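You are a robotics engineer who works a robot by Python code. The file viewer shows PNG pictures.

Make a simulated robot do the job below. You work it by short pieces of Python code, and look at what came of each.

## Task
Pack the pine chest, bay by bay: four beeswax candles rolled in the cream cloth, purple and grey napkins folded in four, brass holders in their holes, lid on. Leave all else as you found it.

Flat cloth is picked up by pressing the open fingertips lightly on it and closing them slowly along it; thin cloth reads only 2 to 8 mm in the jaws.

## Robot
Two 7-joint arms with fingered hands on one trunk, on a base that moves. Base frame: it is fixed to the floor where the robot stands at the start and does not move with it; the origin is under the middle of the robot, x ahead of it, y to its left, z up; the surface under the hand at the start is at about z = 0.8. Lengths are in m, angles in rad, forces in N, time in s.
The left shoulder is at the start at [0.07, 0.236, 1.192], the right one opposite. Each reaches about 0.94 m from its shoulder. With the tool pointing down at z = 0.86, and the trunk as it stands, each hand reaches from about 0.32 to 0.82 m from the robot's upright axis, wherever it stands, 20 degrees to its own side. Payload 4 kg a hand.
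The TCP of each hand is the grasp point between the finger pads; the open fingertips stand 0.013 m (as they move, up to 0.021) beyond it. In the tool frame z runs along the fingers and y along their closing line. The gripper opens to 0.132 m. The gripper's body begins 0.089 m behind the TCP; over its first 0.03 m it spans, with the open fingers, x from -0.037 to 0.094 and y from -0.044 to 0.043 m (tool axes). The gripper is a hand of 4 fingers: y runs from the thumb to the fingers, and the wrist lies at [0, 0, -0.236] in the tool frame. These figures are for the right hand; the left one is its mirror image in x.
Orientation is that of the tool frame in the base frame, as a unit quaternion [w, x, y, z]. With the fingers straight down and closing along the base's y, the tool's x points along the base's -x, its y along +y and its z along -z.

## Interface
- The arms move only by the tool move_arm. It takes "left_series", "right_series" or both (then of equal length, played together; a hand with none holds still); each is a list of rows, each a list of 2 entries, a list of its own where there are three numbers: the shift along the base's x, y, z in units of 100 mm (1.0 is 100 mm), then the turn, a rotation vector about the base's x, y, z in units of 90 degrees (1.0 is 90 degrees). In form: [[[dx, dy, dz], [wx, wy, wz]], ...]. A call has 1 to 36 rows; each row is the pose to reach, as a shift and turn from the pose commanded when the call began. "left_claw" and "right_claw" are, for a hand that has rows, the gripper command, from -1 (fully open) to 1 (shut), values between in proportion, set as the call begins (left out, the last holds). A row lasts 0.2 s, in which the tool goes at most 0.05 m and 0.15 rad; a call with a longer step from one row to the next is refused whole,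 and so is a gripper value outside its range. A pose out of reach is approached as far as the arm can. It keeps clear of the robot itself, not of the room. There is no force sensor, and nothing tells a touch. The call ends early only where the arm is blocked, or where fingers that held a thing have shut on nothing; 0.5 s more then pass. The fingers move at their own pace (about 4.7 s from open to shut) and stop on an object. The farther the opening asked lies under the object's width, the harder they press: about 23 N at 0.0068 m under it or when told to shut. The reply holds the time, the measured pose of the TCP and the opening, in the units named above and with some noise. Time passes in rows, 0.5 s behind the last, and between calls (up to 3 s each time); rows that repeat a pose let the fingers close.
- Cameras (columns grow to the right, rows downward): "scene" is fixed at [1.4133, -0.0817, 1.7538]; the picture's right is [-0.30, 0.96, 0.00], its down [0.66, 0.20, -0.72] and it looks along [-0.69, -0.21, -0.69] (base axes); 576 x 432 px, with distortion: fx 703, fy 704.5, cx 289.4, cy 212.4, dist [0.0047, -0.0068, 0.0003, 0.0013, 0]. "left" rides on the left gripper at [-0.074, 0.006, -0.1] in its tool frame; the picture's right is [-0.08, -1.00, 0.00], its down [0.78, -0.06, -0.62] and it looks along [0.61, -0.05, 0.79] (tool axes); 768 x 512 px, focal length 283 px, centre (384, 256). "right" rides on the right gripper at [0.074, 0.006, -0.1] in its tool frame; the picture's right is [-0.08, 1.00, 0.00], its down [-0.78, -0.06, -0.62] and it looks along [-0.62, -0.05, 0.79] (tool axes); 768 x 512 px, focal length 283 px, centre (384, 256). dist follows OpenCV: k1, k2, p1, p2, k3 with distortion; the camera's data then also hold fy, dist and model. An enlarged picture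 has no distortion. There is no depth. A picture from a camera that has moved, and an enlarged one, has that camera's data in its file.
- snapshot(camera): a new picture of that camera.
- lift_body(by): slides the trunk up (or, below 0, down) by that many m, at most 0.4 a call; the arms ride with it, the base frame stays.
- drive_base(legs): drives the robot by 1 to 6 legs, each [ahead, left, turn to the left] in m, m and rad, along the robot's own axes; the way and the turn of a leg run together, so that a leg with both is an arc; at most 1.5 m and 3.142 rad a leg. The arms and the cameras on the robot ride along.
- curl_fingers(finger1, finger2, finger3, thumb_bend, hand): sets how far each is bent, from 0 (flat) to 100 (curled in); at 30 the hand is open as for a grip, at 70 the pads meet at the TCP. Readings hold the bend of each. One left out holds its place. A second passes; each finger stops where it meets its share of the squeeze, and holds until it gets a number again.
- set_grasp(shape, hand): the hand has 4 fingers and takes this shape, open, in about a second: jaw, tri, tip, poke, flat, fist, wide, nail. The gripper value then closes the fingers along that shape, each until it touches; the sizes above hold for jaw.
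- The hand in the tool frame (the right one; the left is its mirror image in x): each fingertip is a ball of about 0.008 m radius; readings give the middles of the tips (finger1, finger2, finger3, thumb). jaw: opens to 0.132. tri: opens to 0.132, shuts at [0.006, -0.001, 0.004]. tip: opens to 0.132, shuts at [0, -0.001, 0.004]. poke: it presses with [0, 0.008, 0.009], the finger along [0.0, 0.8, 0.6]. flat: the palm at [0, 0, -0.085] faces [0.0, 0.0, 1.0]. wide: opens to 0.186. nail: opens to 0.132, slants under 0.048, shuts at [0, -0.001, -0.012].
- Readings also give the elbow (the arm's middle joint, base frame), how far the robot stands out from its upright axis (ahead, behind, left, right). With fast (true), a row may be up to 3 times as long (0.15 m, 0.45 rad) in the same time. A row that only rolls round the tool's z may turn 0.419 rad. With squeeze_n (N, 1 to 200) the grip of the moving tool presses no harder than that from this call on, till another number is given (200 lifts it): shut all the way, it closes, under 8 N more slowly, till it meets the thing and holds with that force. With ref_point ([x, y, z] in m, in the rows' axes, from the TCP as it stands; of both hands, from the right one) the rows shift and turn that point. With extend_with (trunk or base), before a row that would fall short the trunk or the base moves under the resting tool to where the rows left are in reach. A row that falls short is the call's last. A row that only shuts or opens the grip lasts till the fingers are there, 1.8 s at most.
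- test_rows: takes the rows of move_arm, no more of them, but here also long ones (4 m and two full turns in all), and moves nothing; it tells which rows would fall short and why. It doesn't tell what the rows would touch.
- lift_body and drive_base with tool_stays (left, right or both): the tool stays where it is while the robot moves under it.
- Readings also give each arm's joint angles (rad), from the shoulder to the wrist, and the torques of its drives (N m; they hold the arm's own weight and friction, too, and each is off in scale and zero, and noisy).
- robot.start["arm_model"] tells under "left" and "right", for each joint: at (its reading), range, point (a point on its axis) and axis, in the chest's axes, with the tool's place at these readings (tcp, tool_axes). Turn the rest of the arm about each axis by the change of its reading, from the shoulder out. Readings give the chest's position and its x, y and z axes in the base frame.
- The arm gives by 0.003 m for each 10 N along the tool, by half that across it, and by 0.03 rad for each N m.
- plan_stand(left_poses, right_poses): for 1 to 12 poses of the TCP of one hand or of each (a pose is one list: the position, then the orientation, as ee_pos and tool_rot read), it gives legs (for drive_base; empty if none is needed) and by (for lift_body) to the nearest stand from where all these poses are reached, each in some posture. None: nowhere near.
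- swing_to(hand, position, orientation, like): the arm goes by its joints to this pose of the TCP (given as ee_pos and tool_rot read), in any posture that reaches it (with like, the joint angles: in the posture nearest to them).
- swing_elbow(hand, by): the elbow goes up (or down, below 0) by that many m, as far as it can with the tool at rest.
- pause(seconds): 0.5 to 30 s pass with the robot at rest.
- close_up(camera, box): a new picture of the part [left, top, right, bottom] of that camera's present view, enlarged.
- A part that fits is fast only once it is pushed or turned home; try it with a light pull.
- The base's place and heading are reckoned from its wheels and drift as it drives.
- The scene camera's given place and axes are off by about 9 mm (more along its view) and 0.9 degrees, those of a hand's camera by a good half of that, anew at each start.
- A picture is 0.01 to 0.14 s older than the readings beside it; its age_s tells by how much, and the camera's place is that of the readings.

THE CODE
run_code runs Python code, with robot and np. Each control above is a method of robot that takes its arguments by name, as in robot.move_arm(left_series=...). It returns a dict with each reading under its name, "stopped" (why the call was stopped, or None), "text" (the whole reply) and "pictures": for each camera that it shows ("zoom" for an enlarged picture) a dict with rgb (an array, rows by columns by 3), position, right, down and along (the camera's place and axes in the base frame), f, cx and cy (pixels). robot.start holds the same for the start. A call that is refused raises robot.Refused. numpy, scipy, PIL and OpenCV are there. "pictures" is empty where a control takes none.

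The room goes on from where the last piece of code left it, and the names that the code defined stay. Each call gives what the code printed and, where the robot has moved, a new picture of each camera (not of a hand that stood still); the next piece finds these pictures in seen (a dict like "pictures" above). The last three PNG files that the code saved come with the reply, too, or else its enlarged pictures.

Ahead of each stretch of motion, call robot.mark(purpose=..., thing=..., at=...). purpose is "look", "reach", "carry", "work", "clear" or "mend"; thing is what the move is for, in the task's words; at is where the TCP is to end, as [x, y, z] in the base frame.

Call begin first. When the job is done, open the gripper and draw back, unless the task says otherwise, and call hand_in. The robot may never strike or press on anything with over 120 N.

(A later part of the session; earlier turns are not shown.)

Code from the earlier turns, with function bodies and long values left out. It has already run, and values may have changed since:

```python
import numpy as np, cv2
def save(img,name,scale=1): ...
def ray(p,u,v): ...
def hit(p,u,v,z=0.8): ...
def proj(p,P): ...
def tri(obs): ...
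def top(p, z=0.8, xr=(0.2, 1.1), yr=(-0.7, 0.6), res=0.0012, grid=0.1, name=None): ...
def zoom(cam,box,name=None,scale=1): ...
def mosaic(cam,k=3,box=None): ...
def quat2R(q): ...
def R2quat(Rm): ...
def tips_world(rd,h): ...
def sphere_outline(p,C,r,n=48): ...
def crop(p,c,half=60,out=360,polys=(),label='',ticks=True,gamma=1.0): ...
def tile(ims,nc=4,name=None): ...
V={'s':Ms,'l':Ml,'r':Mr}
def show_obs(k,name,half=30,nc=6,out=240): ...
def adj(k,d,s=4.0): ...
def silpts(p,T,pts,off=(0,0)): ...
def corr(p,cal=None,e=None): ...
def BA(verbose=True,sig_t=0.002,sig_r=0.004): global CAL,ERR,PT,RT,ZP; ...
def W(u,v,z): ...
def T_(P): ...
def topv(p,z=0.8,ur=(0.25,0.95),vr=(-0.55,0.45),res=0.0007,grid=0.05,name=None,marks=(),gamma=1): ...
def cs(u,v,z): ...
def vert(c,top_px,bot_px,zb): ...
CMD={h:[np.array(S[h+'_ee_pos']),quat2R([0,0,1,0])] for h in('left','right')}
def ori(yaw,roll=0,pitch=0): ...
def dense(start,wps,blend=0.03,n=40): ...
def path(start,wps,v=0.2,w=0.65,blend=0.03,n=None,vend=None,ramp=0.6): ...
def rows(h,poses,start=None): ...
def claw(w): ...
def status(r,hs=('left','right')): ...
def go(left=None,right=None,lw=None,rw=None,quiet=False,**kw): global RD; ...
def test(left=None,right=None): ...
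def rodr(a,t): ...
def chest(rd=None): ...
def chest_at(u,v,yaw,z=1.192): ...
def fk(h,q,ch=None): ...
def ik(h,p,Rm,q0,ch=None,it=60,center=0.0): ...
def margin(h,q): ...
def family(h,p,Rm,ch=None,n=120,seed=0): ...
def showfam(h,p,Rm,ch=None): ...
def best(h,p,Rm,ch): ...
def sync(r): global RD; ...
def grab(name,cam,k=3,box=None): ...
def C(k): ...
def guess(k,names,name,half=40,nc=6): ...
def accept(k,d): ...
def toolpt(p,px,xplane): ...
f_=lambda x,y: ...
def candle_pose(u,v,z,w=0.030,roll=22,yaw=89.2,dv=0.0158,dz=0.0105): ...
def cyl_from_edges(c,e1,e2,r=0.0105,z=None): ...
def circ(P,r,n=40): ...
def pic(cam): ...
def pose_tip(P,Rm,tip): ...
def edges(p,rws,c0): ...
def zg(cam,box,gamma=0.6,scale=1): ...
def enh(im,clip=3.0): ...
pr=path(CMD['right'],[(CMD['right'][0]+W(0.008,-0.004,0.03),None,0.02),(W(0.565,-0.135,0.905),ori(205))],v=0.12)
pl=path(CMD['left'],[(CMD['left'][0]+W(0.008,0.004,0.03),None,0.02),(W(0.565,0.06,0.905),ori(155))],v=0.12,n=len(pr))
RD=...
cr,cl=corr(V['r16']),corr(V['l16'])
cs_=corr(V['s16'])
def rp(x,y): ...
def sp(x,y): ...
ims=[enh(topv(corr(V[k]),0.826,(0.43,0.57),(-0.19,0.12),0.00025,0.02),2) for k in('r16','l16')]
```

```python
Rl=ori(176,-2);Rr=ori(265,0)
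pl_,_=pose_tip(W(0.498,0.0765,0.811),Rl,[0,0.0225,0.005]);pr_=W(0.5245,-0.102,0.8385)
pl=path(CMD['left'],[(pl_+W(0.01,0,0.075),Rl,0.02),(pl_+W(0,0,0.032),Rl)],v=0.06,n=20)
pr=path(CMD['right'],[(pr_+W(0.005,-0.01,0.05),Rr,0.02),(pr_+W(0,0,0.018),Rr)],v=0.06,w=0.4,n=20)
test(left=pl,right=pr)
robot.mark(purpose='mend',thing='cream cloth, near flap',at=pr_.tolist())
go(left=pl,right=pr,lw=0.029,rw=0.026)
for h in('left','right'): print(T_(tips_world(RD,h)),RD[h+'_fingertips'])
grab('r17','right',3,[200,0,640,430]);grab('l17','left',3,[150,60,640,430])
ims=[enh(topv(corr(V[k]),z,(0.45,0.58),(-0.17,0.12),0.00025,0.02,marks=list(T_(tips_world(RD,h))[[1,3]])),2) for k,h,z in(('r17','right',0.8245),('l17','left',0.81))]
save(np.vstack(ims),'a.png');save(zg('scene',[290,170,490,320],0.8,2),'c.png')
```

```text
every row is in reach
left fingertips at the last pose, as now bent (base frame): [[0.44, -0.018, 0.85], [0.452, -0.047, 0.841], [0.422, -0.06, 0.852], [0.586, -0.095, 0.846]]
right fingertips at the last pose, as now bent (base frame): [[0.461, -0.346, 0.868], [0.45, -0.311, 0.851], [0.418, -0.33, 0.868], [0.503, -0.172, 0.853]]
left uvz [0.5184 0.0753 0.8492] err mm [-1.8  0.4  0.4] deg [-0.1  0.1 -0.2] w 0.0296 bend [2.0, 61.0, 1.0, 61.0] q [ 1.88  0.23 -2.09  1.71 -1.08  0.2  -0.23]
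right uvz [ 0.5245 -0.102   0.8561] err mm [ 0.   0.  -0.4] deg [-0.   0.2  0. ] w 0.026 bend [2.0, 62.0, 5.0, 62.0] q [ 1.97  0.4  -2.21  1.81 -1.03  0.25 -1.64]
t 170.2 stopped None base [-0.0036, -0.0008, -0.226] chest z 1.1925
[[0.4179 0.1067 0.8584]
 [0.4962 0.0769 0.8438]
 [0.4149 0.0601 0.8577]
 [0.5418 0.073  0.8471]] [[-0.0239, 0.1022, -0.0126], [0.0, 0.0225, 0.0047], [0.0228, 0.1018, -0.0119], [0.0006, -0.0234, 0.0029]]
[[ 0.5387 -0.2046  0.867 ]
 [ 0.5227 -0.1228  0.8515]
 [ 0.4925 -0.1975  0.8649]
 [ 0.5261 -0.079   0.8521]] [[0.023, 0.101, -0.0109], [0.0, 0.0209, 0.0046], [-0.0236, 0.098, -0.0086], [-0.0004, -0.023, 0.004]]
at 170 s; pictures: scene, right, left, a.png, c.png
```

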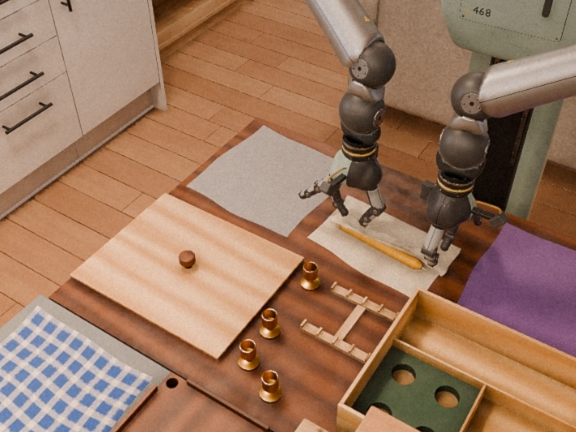

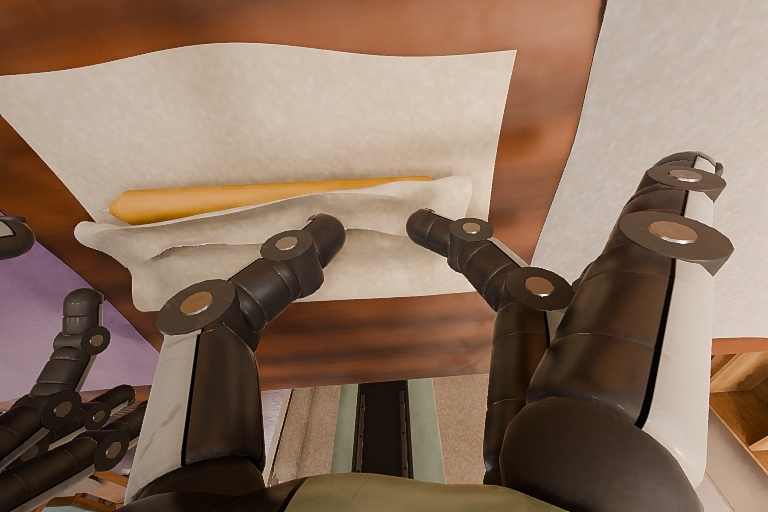

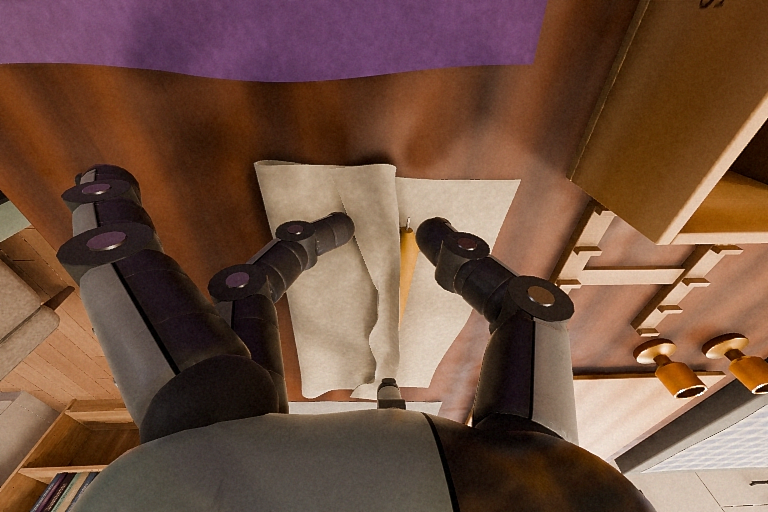

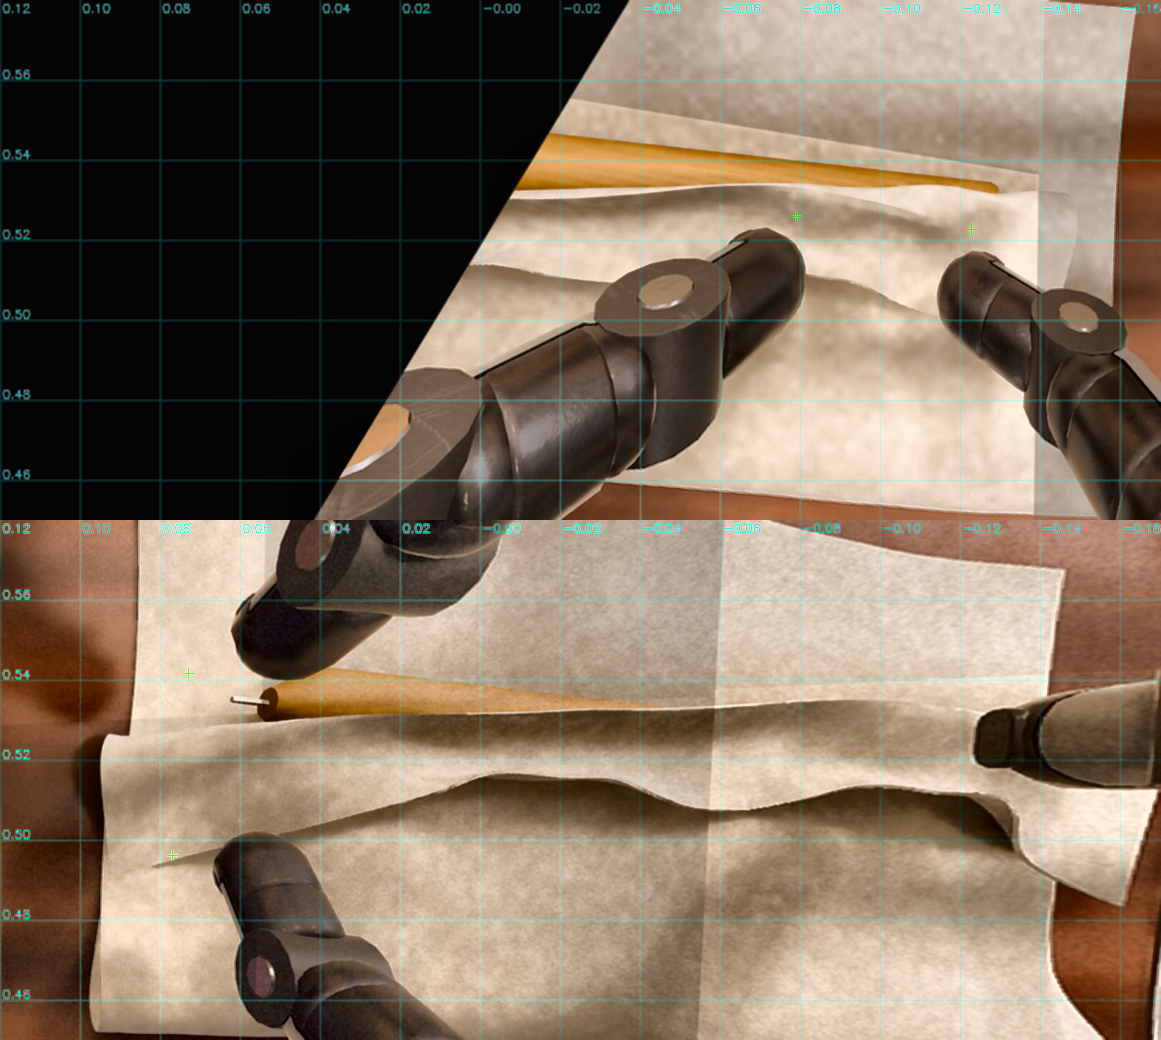

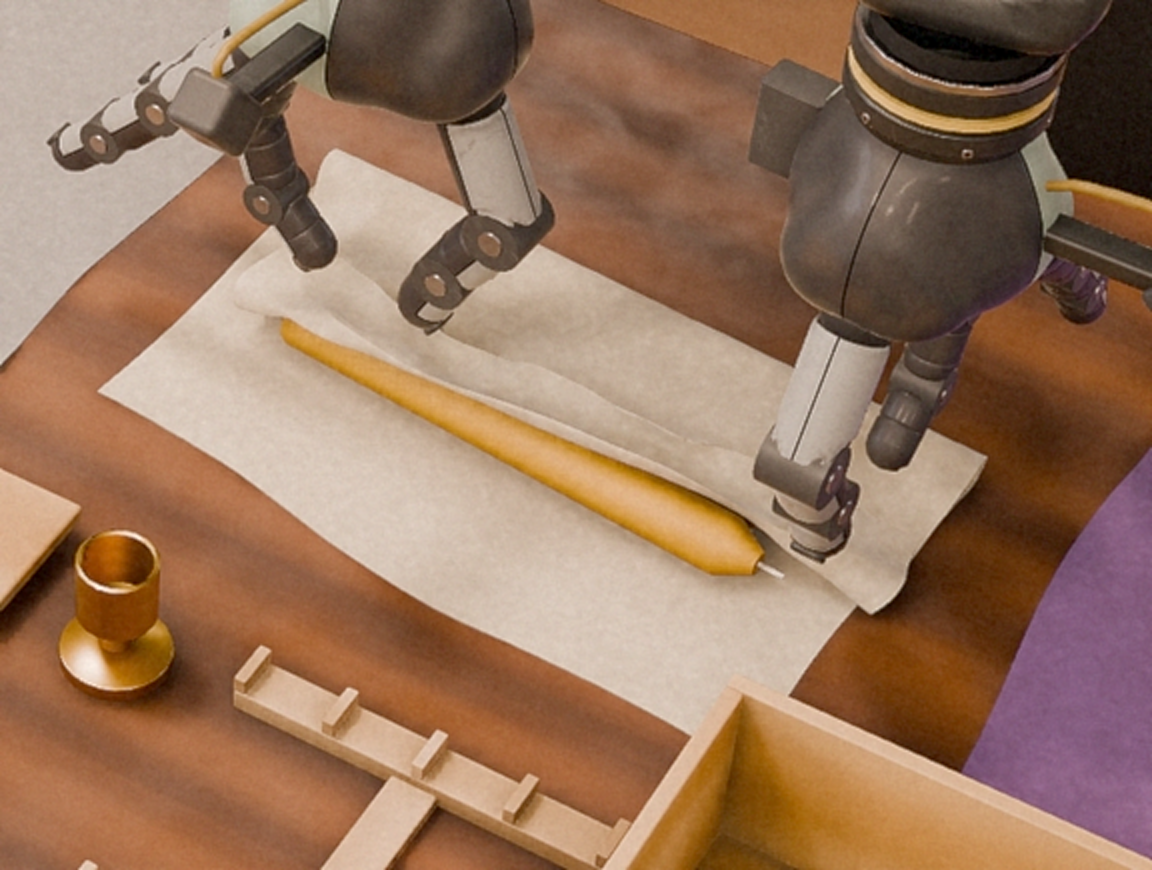

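```python
pl_=CMD['left'][0]+W(0.002,0.0015,-0.033);pr_=CMD['right'][0]+W(-0.002,0.0005,-0.0195)
pl=path(CMD['left'],[(pl_,None)],v=0.035);pr=path(CMD['right'],[(pr_,None)],v=0.035,n=len(pl))
go(left=pl,right=pr)
for h in('left','right'): print(T_(tips_world(RD,h))[[1,3]],RD[h+'_joint torques'])
save(np.hstack([zg('right',[280,150,500,296]),zg('left',[290,140,510,286])]),'b.png')
pl=path(CMD['left'],[(pl_+W(-0.013,0.001,0),None)],n=6,ramp=0.2)
go(left=pl+pl[-1:]*2,right=[tuple(CMD['right'])]*8,lw=0,rw=0,squeeze_n=12)
for h in('left','right'): print(T_(tips_world(RD,h))[[1,3]],RD[h+'_joint torques'])
save(np.hstack([zg('right',[280,150,500,296]),zg('left',[290,140,510,286])]),'a.png');save(zg('scene',[290,170,490,320],0.8,2),'c.png')
```

```text
left uvz [0.5204 0.0762 0.8166] err mm [-1.9 -0.3  0.8] deg [-0.1  0.1 -0.2] w 0.0296 bend [2.0, 61.0, 1.0, 61.0] q [ 1.82  0.21 -2.12  1.67 -1.04  0.16 -0.25]
right uvz [ 0.5226 -0.101   0.837 ] err mm [ 0.1  0.5 -0. ] deg [-0.   0.2  0. ] w 0.026 bend [2.0, 62.0, 1.0, 62.0] q [ 1.93  0.39 -2.22  1.8  -1.01  0.21 -1.64]
t 172.2 stopped None base [-0.0036, -0.0008, -0.226] chest z 1.1925
[[0.4981 0.0778 0.8112]
 [0.5437 0.0739 0.8145]] [22.76, 0.62, 6.89, -1.73, 0.02, -0.04, 0.09]
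[[ 0.5207 -0.1218  0.8324]
 [ 0.5242 -0.078   0.833 ]] [19.72, 0.34, 7.16, -0.91, 0.02, -0.02, -0.01]
left uvz [0.5081 0.0773 0.8165] err mm [-1.2 -0.1  0.7] deg [-0.1  0.  -0.2] w 0.0 bend [27.0, 70.0, 27.0, 70.0] q [ 1.82  0.23 -2.11  1.72 -1.05  0.13 -0.22]
right uvz [ 0.5228 -0.1011  0.8378] err mm [0.3 0.4 0.8] deg [-0.   0.2  0. ] w 0.0 bend [27.0, 70.0, 27.0, 70.0] q [ 1.93  0.39 -2.22  1.8  -1.01  0.22 -1.64]
t 175.9 stopped None base [-0.0036, -0.0008, -0.226] chest z 1.1925
[[0.5029 0.0772 0.8101]
 [0.5182 0.0774 0.8122]] [21.29, -0.36, 6.31, -1.62, -0.3, 0.1, 0.07]
[[ 0.5214 -0.1074  0.8309]
 [ 0.523  -0.0924  0.8331]] [18.53, 0.37, 6.07, -1.56, -0.4, -0.1, -0.01]
at 176 s; pictures: scene, right, left, b.png, a.png, c.png
```

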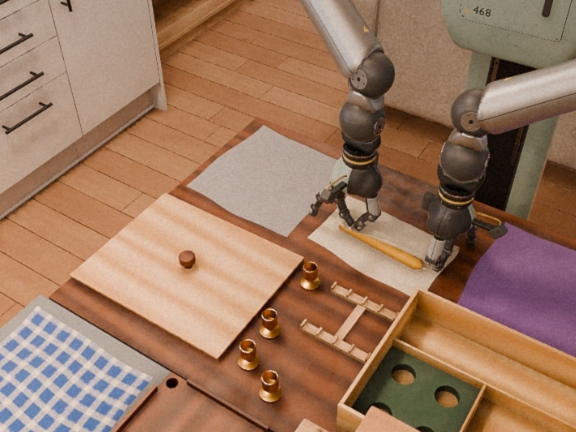

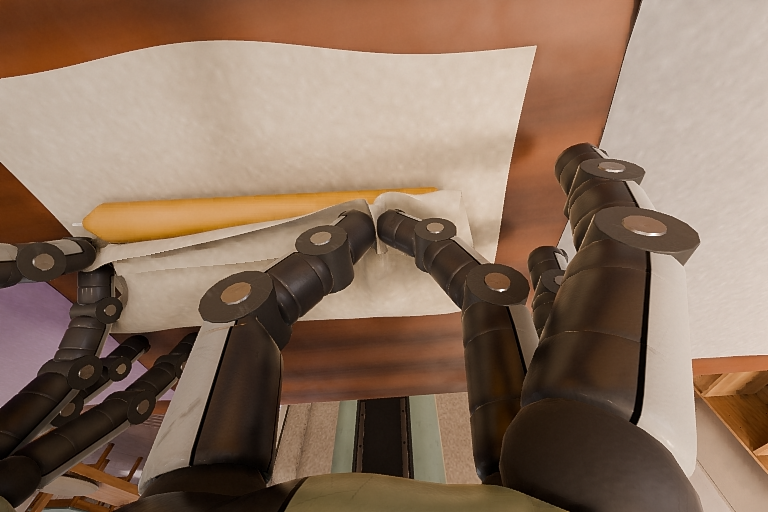

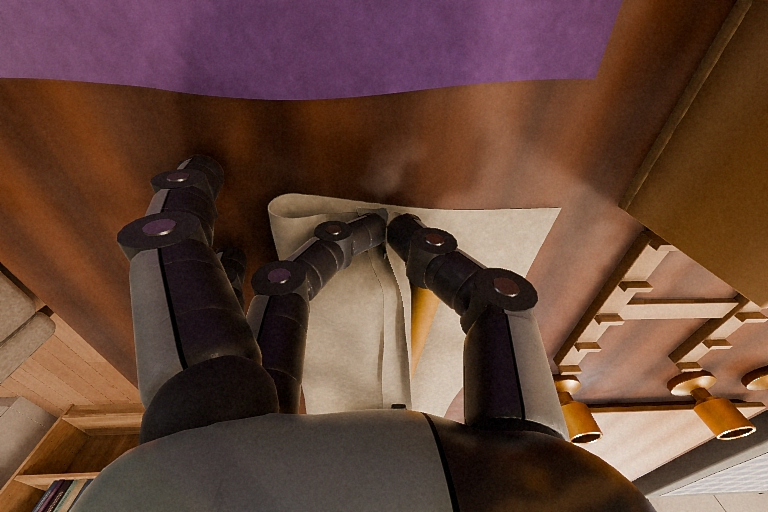

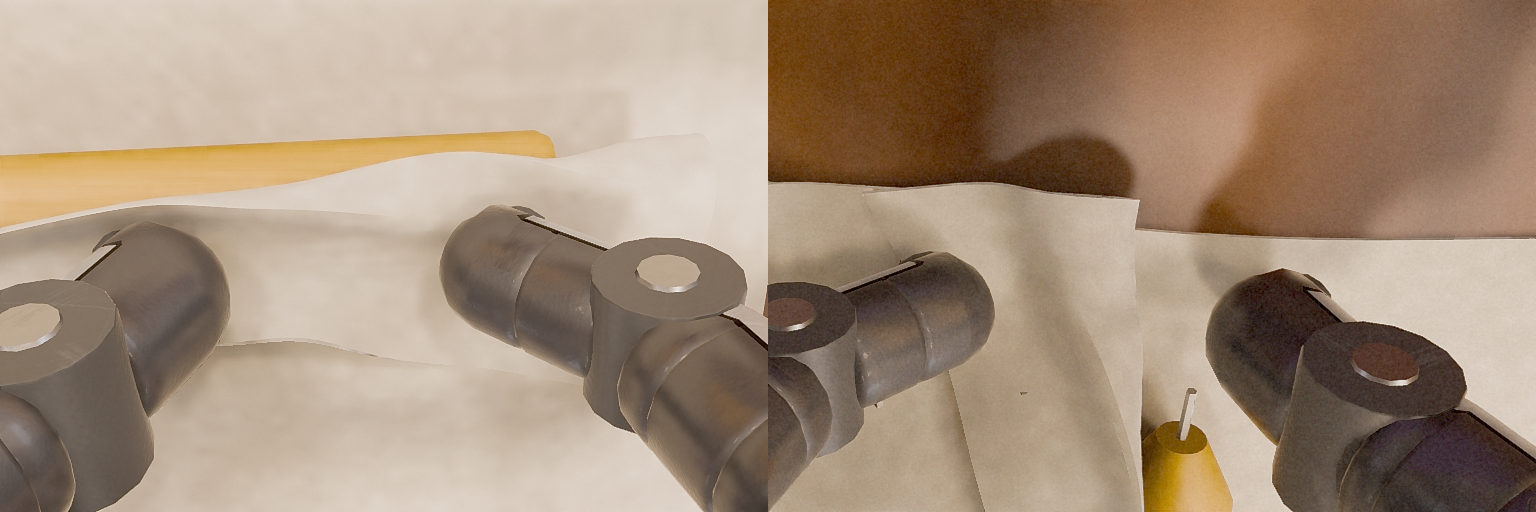

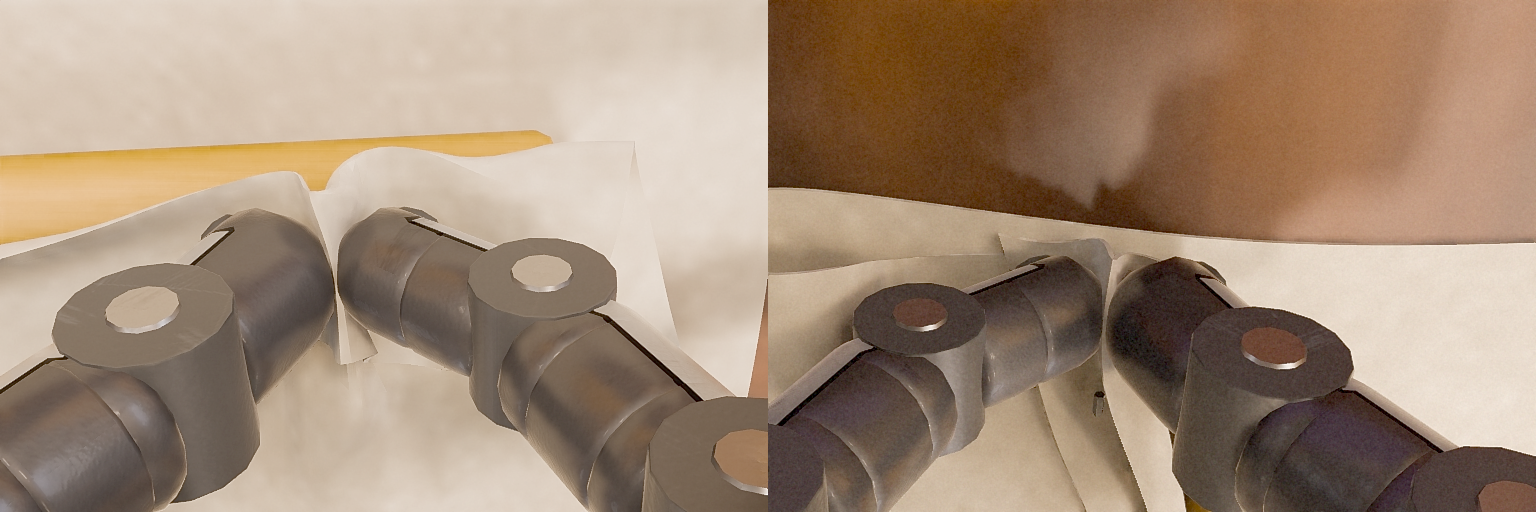

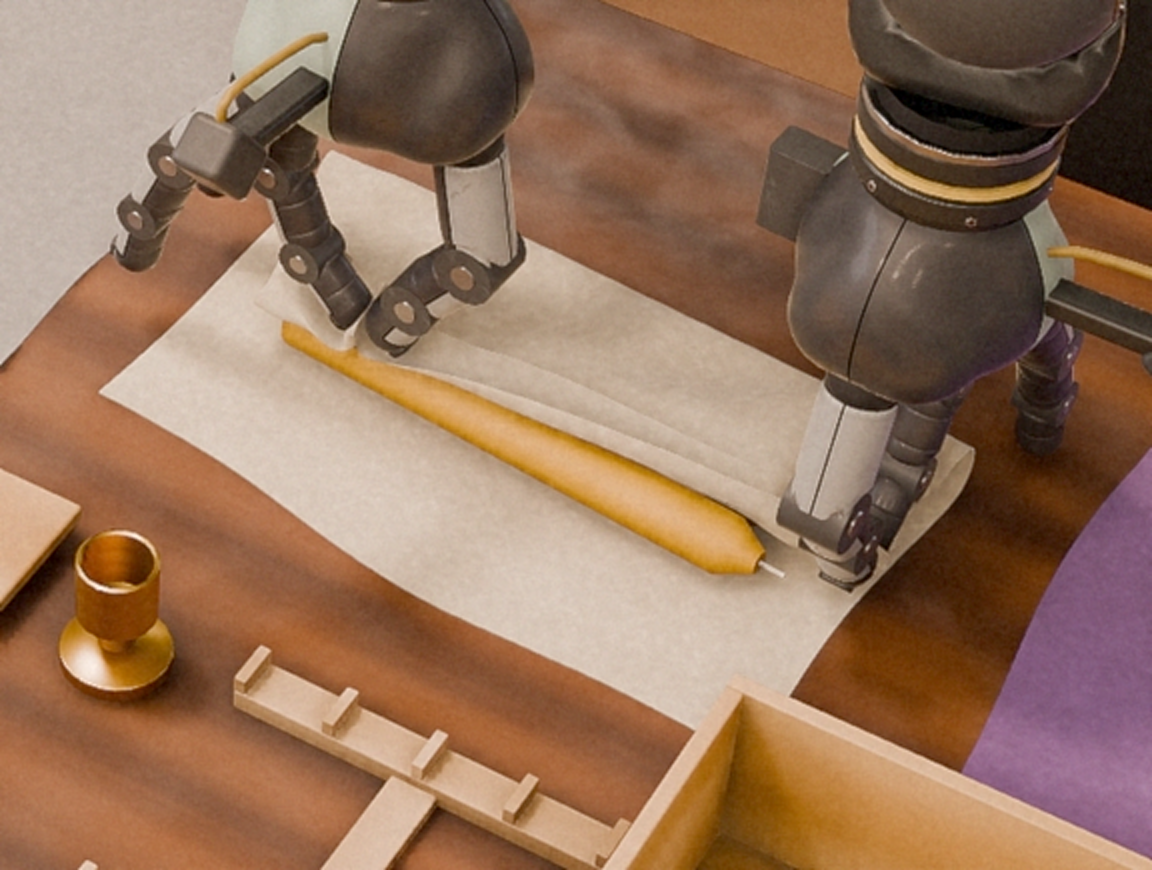

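```python
Rl=ori(176,0)
pl=path(CMD['left'],[(W(0.505,0.078,0.86),Rl,0.02),(W(0.45,0.080,0.875),Rl,0.03),(W(0.40,0.084,0.85),Rl,0.02),(W(0.378,0.086,0.823),Rl)],v=0.07)
pr=path(CMD['right'],[(W(0.51,-0.101,0.868),Rr,0.02),(W(0.44,-0.100,0.877),Rr,0.03),(W(0.385,-0.097,0.85),Rr,0.02),(W(0.360,-0.096,0.824),Rr)],v=0.07,n=len(pl))
test(left=pl,right=pr)
robot.mark(purpose='mend',thing='cream cloth, near flap',at=pr[-1][0].tolist())
go(left=pl,right=pr)
save(zg('scene',[310,150,510,300],0.8,2),'c.png')
```

```text
every row is in reach
left fingertips at the last pose, as now bent (base frame): [[0.32, 0.027, 0.82], [0.38, -0.019, 0.818], [0.304, -0.016, 0.82], [0.395, -0.025, 0.819]]
right fingertips at the last pose, as now bent (base frame): [[0.314, -0.272, 0.82], [0.317, -0.198, 0.817], [0.27, -0.256, 0.82], [0.323, -0.183, 0.819]]
left uvz [0.3763 0.0856 0.8237] err mm [-1.7 -0.4  0.7] deg [ 0.2  0.  -0.1] w 0.0 bend [27.0, 70.0, 27.0, 70.0] q [ 1.85  0.3  -2.07  2.16 -1.09 -0.    0.1 ]
right uvz [ 0.3605 -0.0958  0.8239] err mm [ 0.5  0.2 -0.1] deg [-0.1 -0.   0.1] w 0.0 bend [27.0, 70.0, 27.0, 70.0] q [ 1.91  0.42 -2.16  2.32 -1.04 -0.06 -1.22]
t 179.7 stopped None base [-0.0036, -0.0007, -0.226] chest z 1.1923
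at 180 s; pictures: scene, right, left, c.png
```

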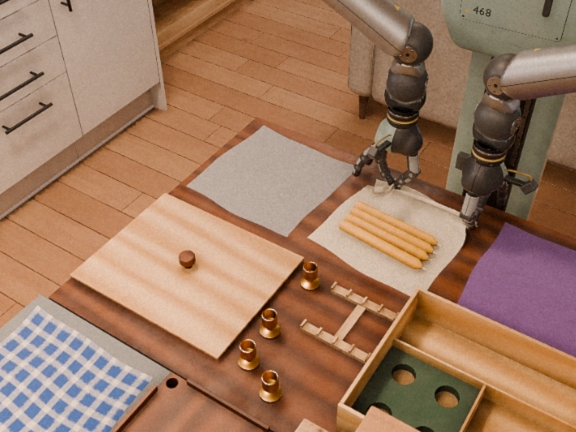

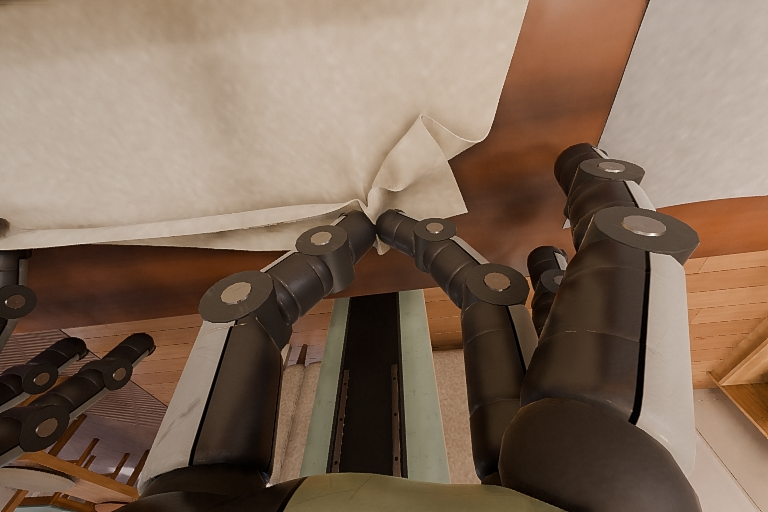

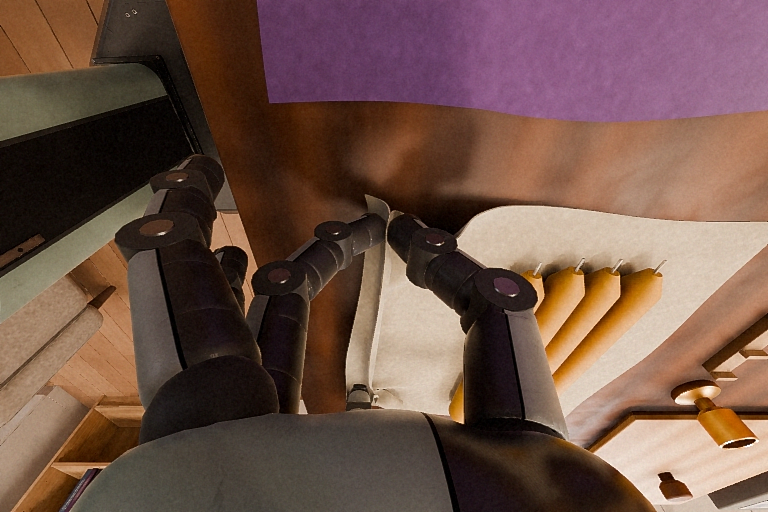

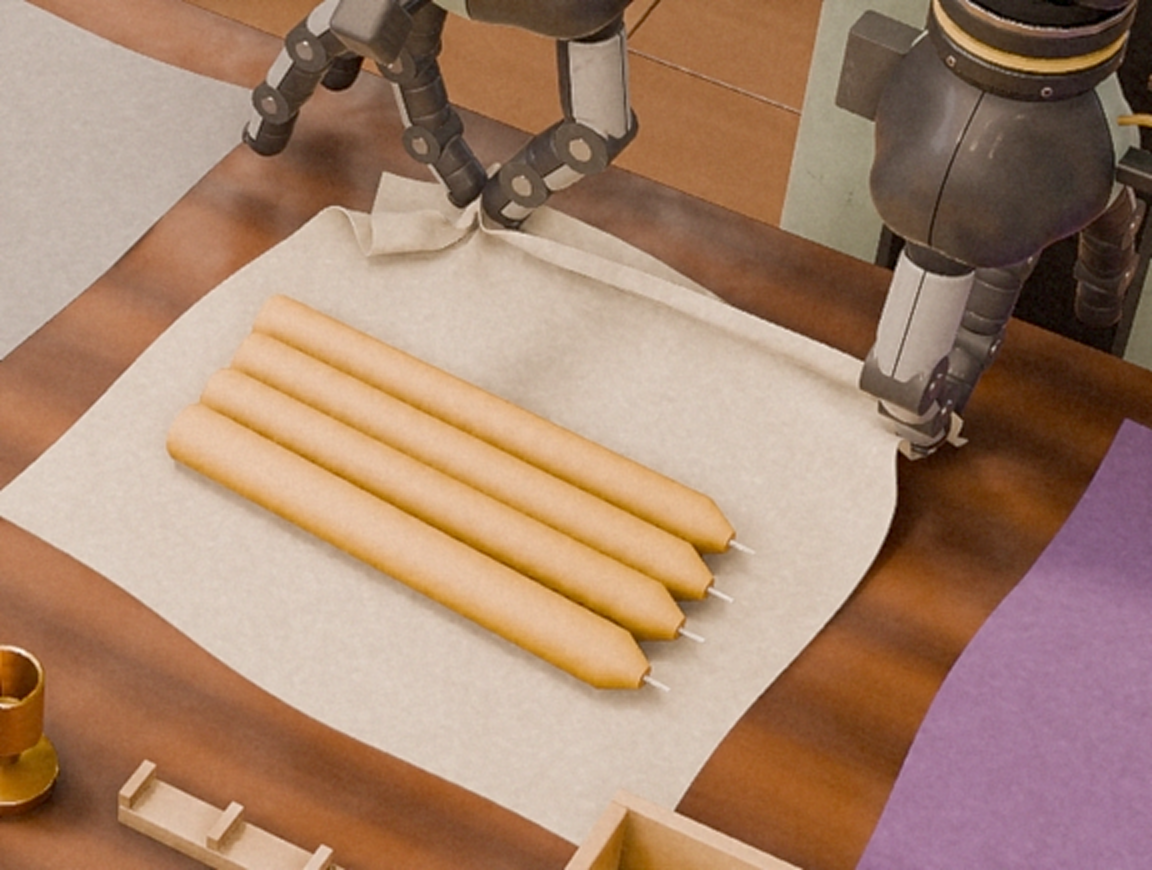

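```python
pl=path(CMD['left'],[(W(0.370,0.087,0.8148),Rl)],v=0.03);pr=path(CMD['right'],[(W(0.351,-0.096,0.8160),Rr)],v=0.03,n=len(pl))
go(left=pl,right=pr)
pl=path(CMD['left'],[(W(0.358,0.087,0.8145),Rl)],n=6,ramp=0.2);pr=path(CMD['right'],[(W(0.351,-0.104,0.8155),Rr)],n=6,ramp=0.2)
robot.mark(purpose='clear',thing='cream cloth, near flap',at=W(0.36,-0.10,0.85).tolist())
go(left=pl+pl[-1:]*2,right=pr+pr[-1:]*2,lw=0.027,rw=0.027)
save(zg('scene',[310,150,510,300],0.8,2),'c.png')
```

```text
left uvz [0.3685 0.0868 0.8162] err mm [-1.5 -0.2  1.4] deg [ 0.2  0.  -0.1] w 0.0 bend [27.0, 70.0, 27.0, 70.0] q [ 1.83  0.3  -2.08  2.18 -1.09 -0.03  0.11]
right uvz [ 0.3512 -0.0957  0.8162] err mm [0.2 0.3 0.2] deg [-0.1 -0.   0.1] w 0.0 bend [27.0, 70.0, 27.0, 70.0] q [ 1.9   0.4  -2.18  2.33 -1.02 -0.09 -1.19]
t 180.9 stopped None base [-0.0036, -0.0008, -0.226] chest z 1.1918
left uvz [0.3567 0.0875 0.8147] err mm [-1.3  0.5  0.2] deg [0.2 0.  0. ] w 0.0276 bend [1.0, 61.0, 1.0, 62.0] q [ 1.83  0.3  -2.07  2.22 -1.09 -0.05  0.15]
right uvz [ 0.3511 -0.1042  0.8155] err mm [ 0.1 -0.2  0. ] deg [-0.1 -0.   0.1] w 0.0284 bend [1.0, 62.0, 1.0, 61.0] q [ 1.9   0.43 -2.19  2.34 -1.02 -0.1  -1.21]
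t 183.2 stopped None base [-0.0036, -0.0008, -0.226] chest z 1.1918
at 183 s; pictures: scene, right, left, c.png
```

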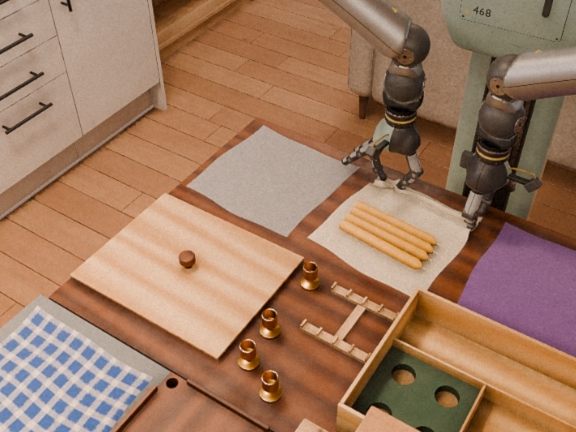

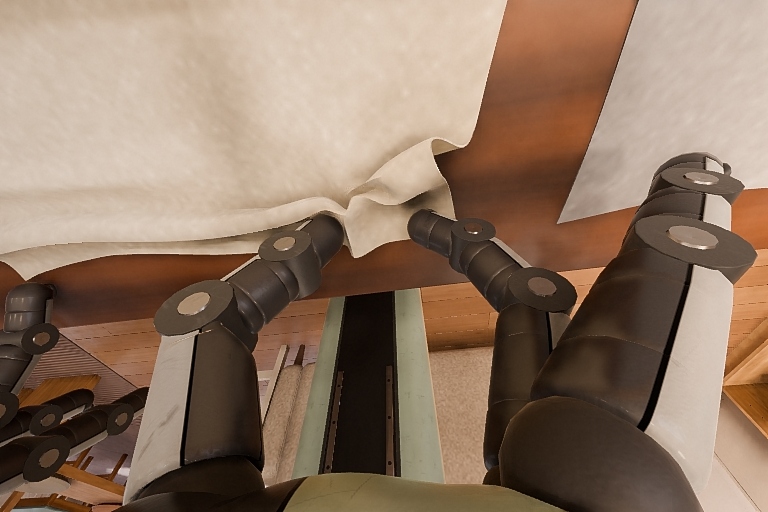

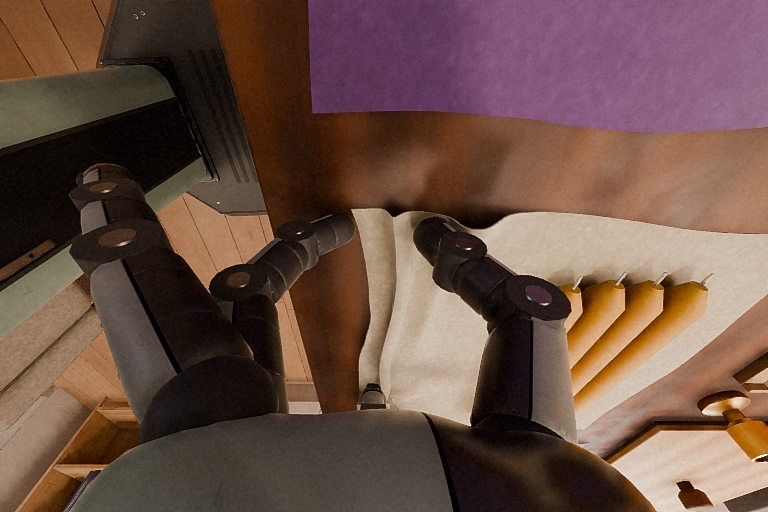

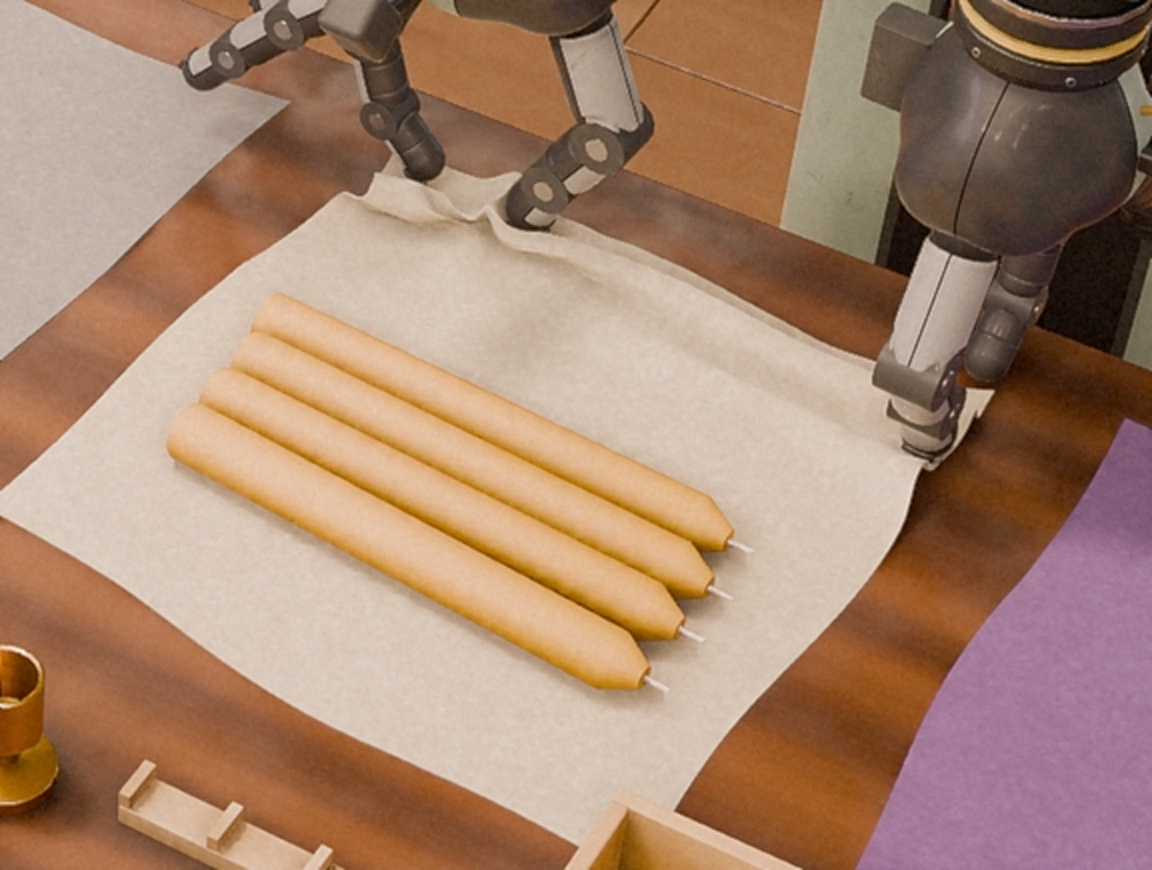

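```python
import inspect
r=robot.snapshot(camera='scene')
save(r['pictures']['scene']['rgb'],'s.png',2)
print({h:(T_(CMD[h][0]).round(4)) for h in CMD})
print(RD.keys())
```

```text
{'left': array([0.358 , 0.087 , 0.8145]), 'right': array([ 0.351 , -0.104 ,  0.8155])}
dict_keys(['stopped', 'text', 'time_s', 'left_ee_pos', 'left_tool_rot', 'left_width', 'left_shape', 'left_bend', 'left_fingertips', 'left_joint angles', 'left_joint torques', 'left_elbow', 'right_ee_pos', 'right_tool_rot', 'right_width', 'right_shape', 'right_bend', 'right_fingertips', 'right_joint angles', 'right_joint torques', 'right_elbow', "left joints allow a turn about the tool's z of", "right joints allow a turn about the tool's z of", 'trunk travel left (down, up)', 'robot x, y, heading', 'stands out', 'chest position', 'chest axes', 'pictures'])
at 183 s; pictures: s.png
```

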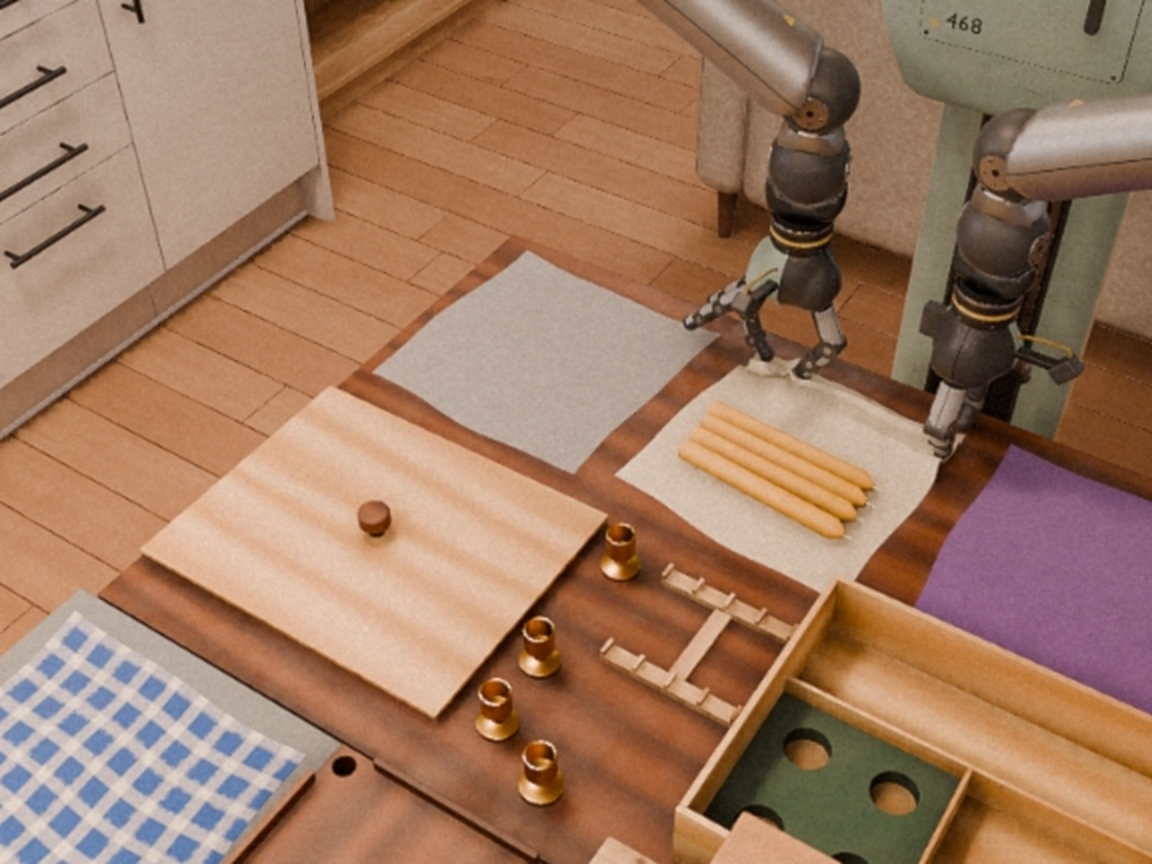

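```python
m=grab('S30','scene',3,[290,160,500,310])
c=corr(m)
im1=topv(c,0.811,(0.30,0.64),(-0.22,0.14),0.0004,0.02)
save(im1,'a.png')
im2=topv(c,0.80,(0.30,0.64),(-0.22,0.14),0.0004,0.02)
save(enh(im2),'b.png')
```

```text
at 183 s; pictures: a.png, b.png
```

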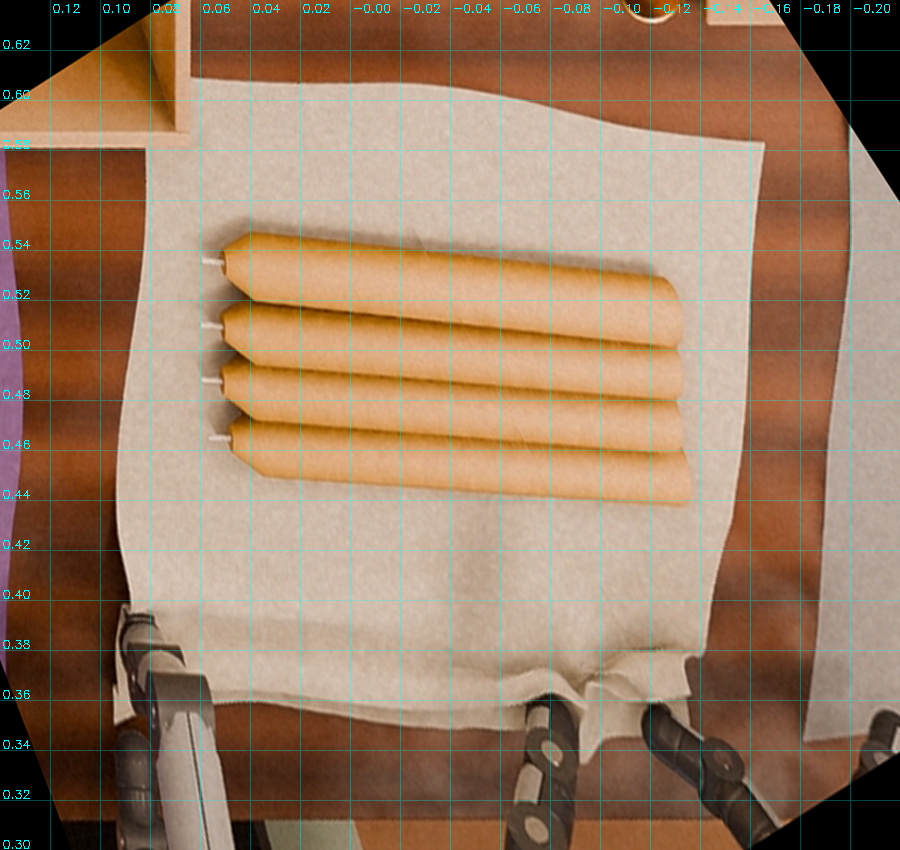

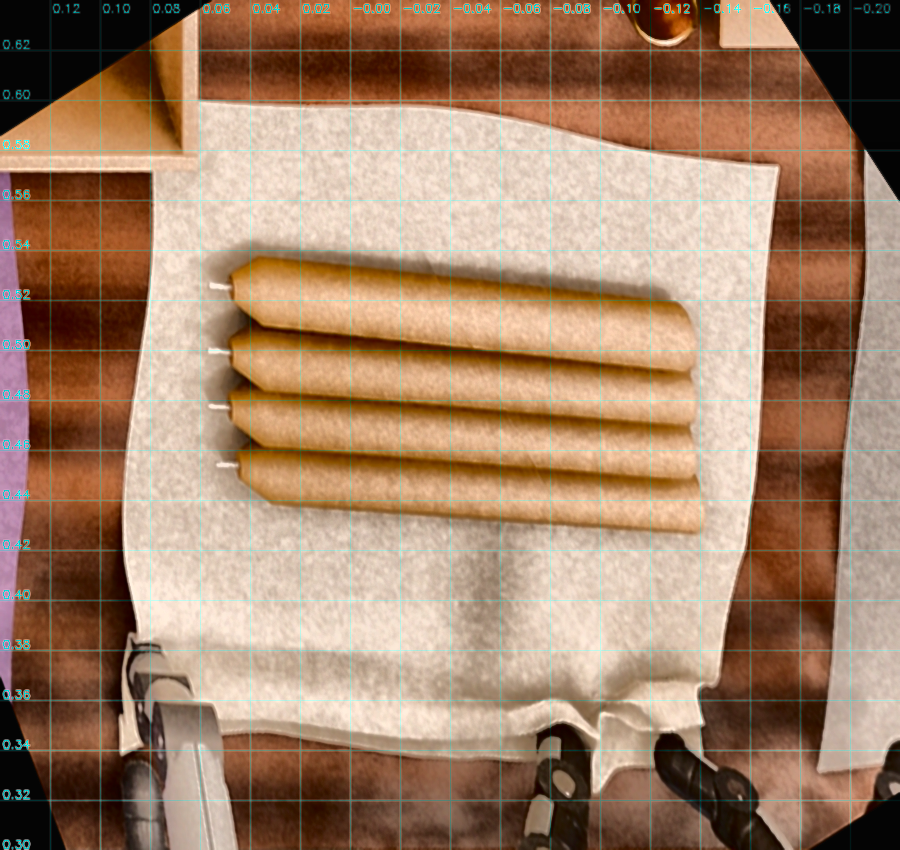

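```python
c4=W(0.5248,-0.043,0.811)
RL=ori(173.5,22)
pl=path(CMD['left'],[(CMD['left'][0]+[0,0,0.05],None,0.025),(c4+RL@np.array([0,0,-0.06]),RL)],v=0.16)
RR=ori(265,0)
pr=path(CMD['right'],[(CMD['right'][0]+[0,0,0.06],None,0.03),(W(0.555,-0.195,0.885),RR)],v=0.16,n=len(pl))
print(len(pl),T_(pl[-1][0]))
test(left=pl,right=pr)
```

```text
12 [ 0.5471 -0.0455  0.8666]
left hand would fall short: row 11, 12 (row 11: the arm would meet the robot's body; short by 0.009 m and 0.017 rad; the last pose is in reach with the trunk moved by -0.1 m; with extend_with the robot looks for a place from which the rows are in reach)
left fingertips at the last pose, as now bent (base frame): [[0.438, -0.139, 0.917], [0.491, -0.186, 0.871], [0.419, -0.181, 0.917], [0.53, -0.202, 0.855]]
right fingertips at the last pose, as now bent (base frame): [[0.464, -0.445, 0.897], [0.472, -0.36, 0.88], [0.421, -0.428, 0.897], [0.488, -0.319, 0.882]]
at 183 s; pictures: scene
```

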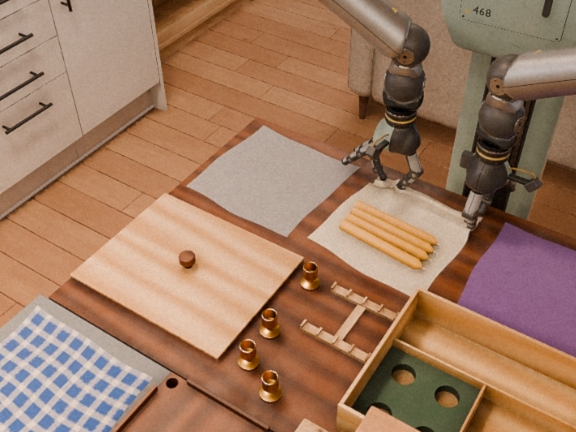

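```python
for roll in (22,15,8,0):
    RL=ori(173.5,roll)
    pl=path(CMD['left'],[(CMD['left'][0]+[0,0,0.05],None,0.025),(c4+RL@np.array([0,0,-0.06]),RL),(c4+[0,0,0.008],RL)],v=0.16)
    pr=path(CMD['right'],[(CMD['right'][0]+[0,0,0.06],None,0.03),(W(0.45,-0.26,0.885),RR)],v=0.16,n=len(pl))
    print(roll);test(left=pl,right=pr)
save(im1,'a.png',0.2)
```

```text
22
left hand would fall short: row 10 (row 10: the arm would meet the robot's body; short by 0.004 m and 0.0 rad; another posture of the arm reaches the last pose; with extend_with the robot looks for a place from which the rows are in reach)
left fingertips at the last pose, as now bent (base frame): [[0.417, -0.13, 0.869], [0.471, -0.177, 0.823], [0.398, -0.172, 0.869], [0.51, -0.193, 0.808]]
right fingertips at the last pose, as now bent (base frame): [[0.346, -0.478, 0.897], [0.353, -0.394, 0.88], [0.303, -0.462, 0.897], [0.369, -0.352, 0.882]]
15
every row is in reach
left fingertips at the last pose, as now bent (base frame): [[0.412, -0.128, 0.858], [0.47, -0.177, 0.821], [0.393, -0.17, 0.858], [0.511, -0.194, 0.81]]
right fingertips at the last pose, as now bent (base frame): [[0.346, -0.478, 0.897], [0.353, -0.394, 0.88], [0.303, -0.462, 0.897], [0.369, -0.352, 0.882]]
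8
every row is in reach
left fingertips at the last pose, as now bent (base frame): [[0.408, -0.127, 0.846], [0.47, -0.177, 0.818], [0.39, -0.169, 0.846], [0.512, -0.194, 0.813]]
right fingertips at the last pose, as now bent (base frame): [[0.346, -0.478, 0.897], [0.353, -0.394, 0.88], [0.303, -0.462, 0.897], [0.369, -0.352, 0.882]]
0
every row is in reach
left fingertips at the last pose, as now bent (base frame): [[0.406, -0.126, 0.832], [0.471, -0.177, 0.815], [0.387, -0.168, 0.832], [0.512, -0.195, 0.816]]
right fingertips at the last pose, as now bent (base frame): [[0.346, -0.478, 0.897], [0.353, -0.394, 0.88], [0.303, -0.462, 0.897], [0.369, -0.352, 0.882]]
at 183 s; pictures: scene, a.png
```

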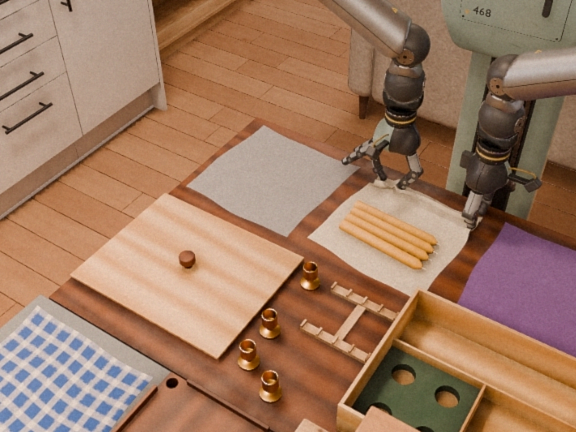

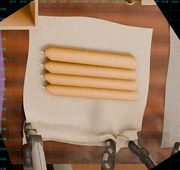

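```python
for roll in (25,22):
    RR=ori(173.5,roll)
    pr=path(CMD['right'],[(CMD['right'][0]+[0,0,0.05],None,0.025),(c4+[0.01,0,0.055],RR)],v=0.16)
    pr+=path(pr[-1],[(c4+[0,0,0.008],RR)])
    pl=path(CMD['left'],[(CMD['left'][0]+[0,0,0.07],None,0.03),(W(0.55,0.13,0.91),ori(100))],v=0.16,n=len(pr))
    print(roll);test(left=pl,right=pr)
save(im1,'a.png',0.2)
```

```text
25
every row is in reach
left fingertips at the last pose, as now bent (base frame): [[0.597, 0.073, 0.923], [0.565, -0.005, 0.906], [0.551, 0.078, 0.923], [0.561, -0.049, 0.907]]
right fingertips at the last pose, as now bent (base frame): [[0.402, -0.174, 0.873], [0.473, -0.178, 0.823], [0.42, -0.131, 0.873], [0.511, -0.194, 0.806]]
22
every row is in reach
left fingertips at the last pose, as now bent (base frame): [[0.597, 0.073, 0.923], [0.565, -0.005, 0.906], [0.551, 0.078, 0.923], [0.561, -0.049, 0.907]]
right fingertips at the last pose, as now bent (base frame): [[0.4, -0.173, 0.869], [0.473, -0.178, 0.822], [0.417, -0.13, 0.869], [0.511, -0.194, 0.808]]
at 183 s; pictures: scene, a.png
```

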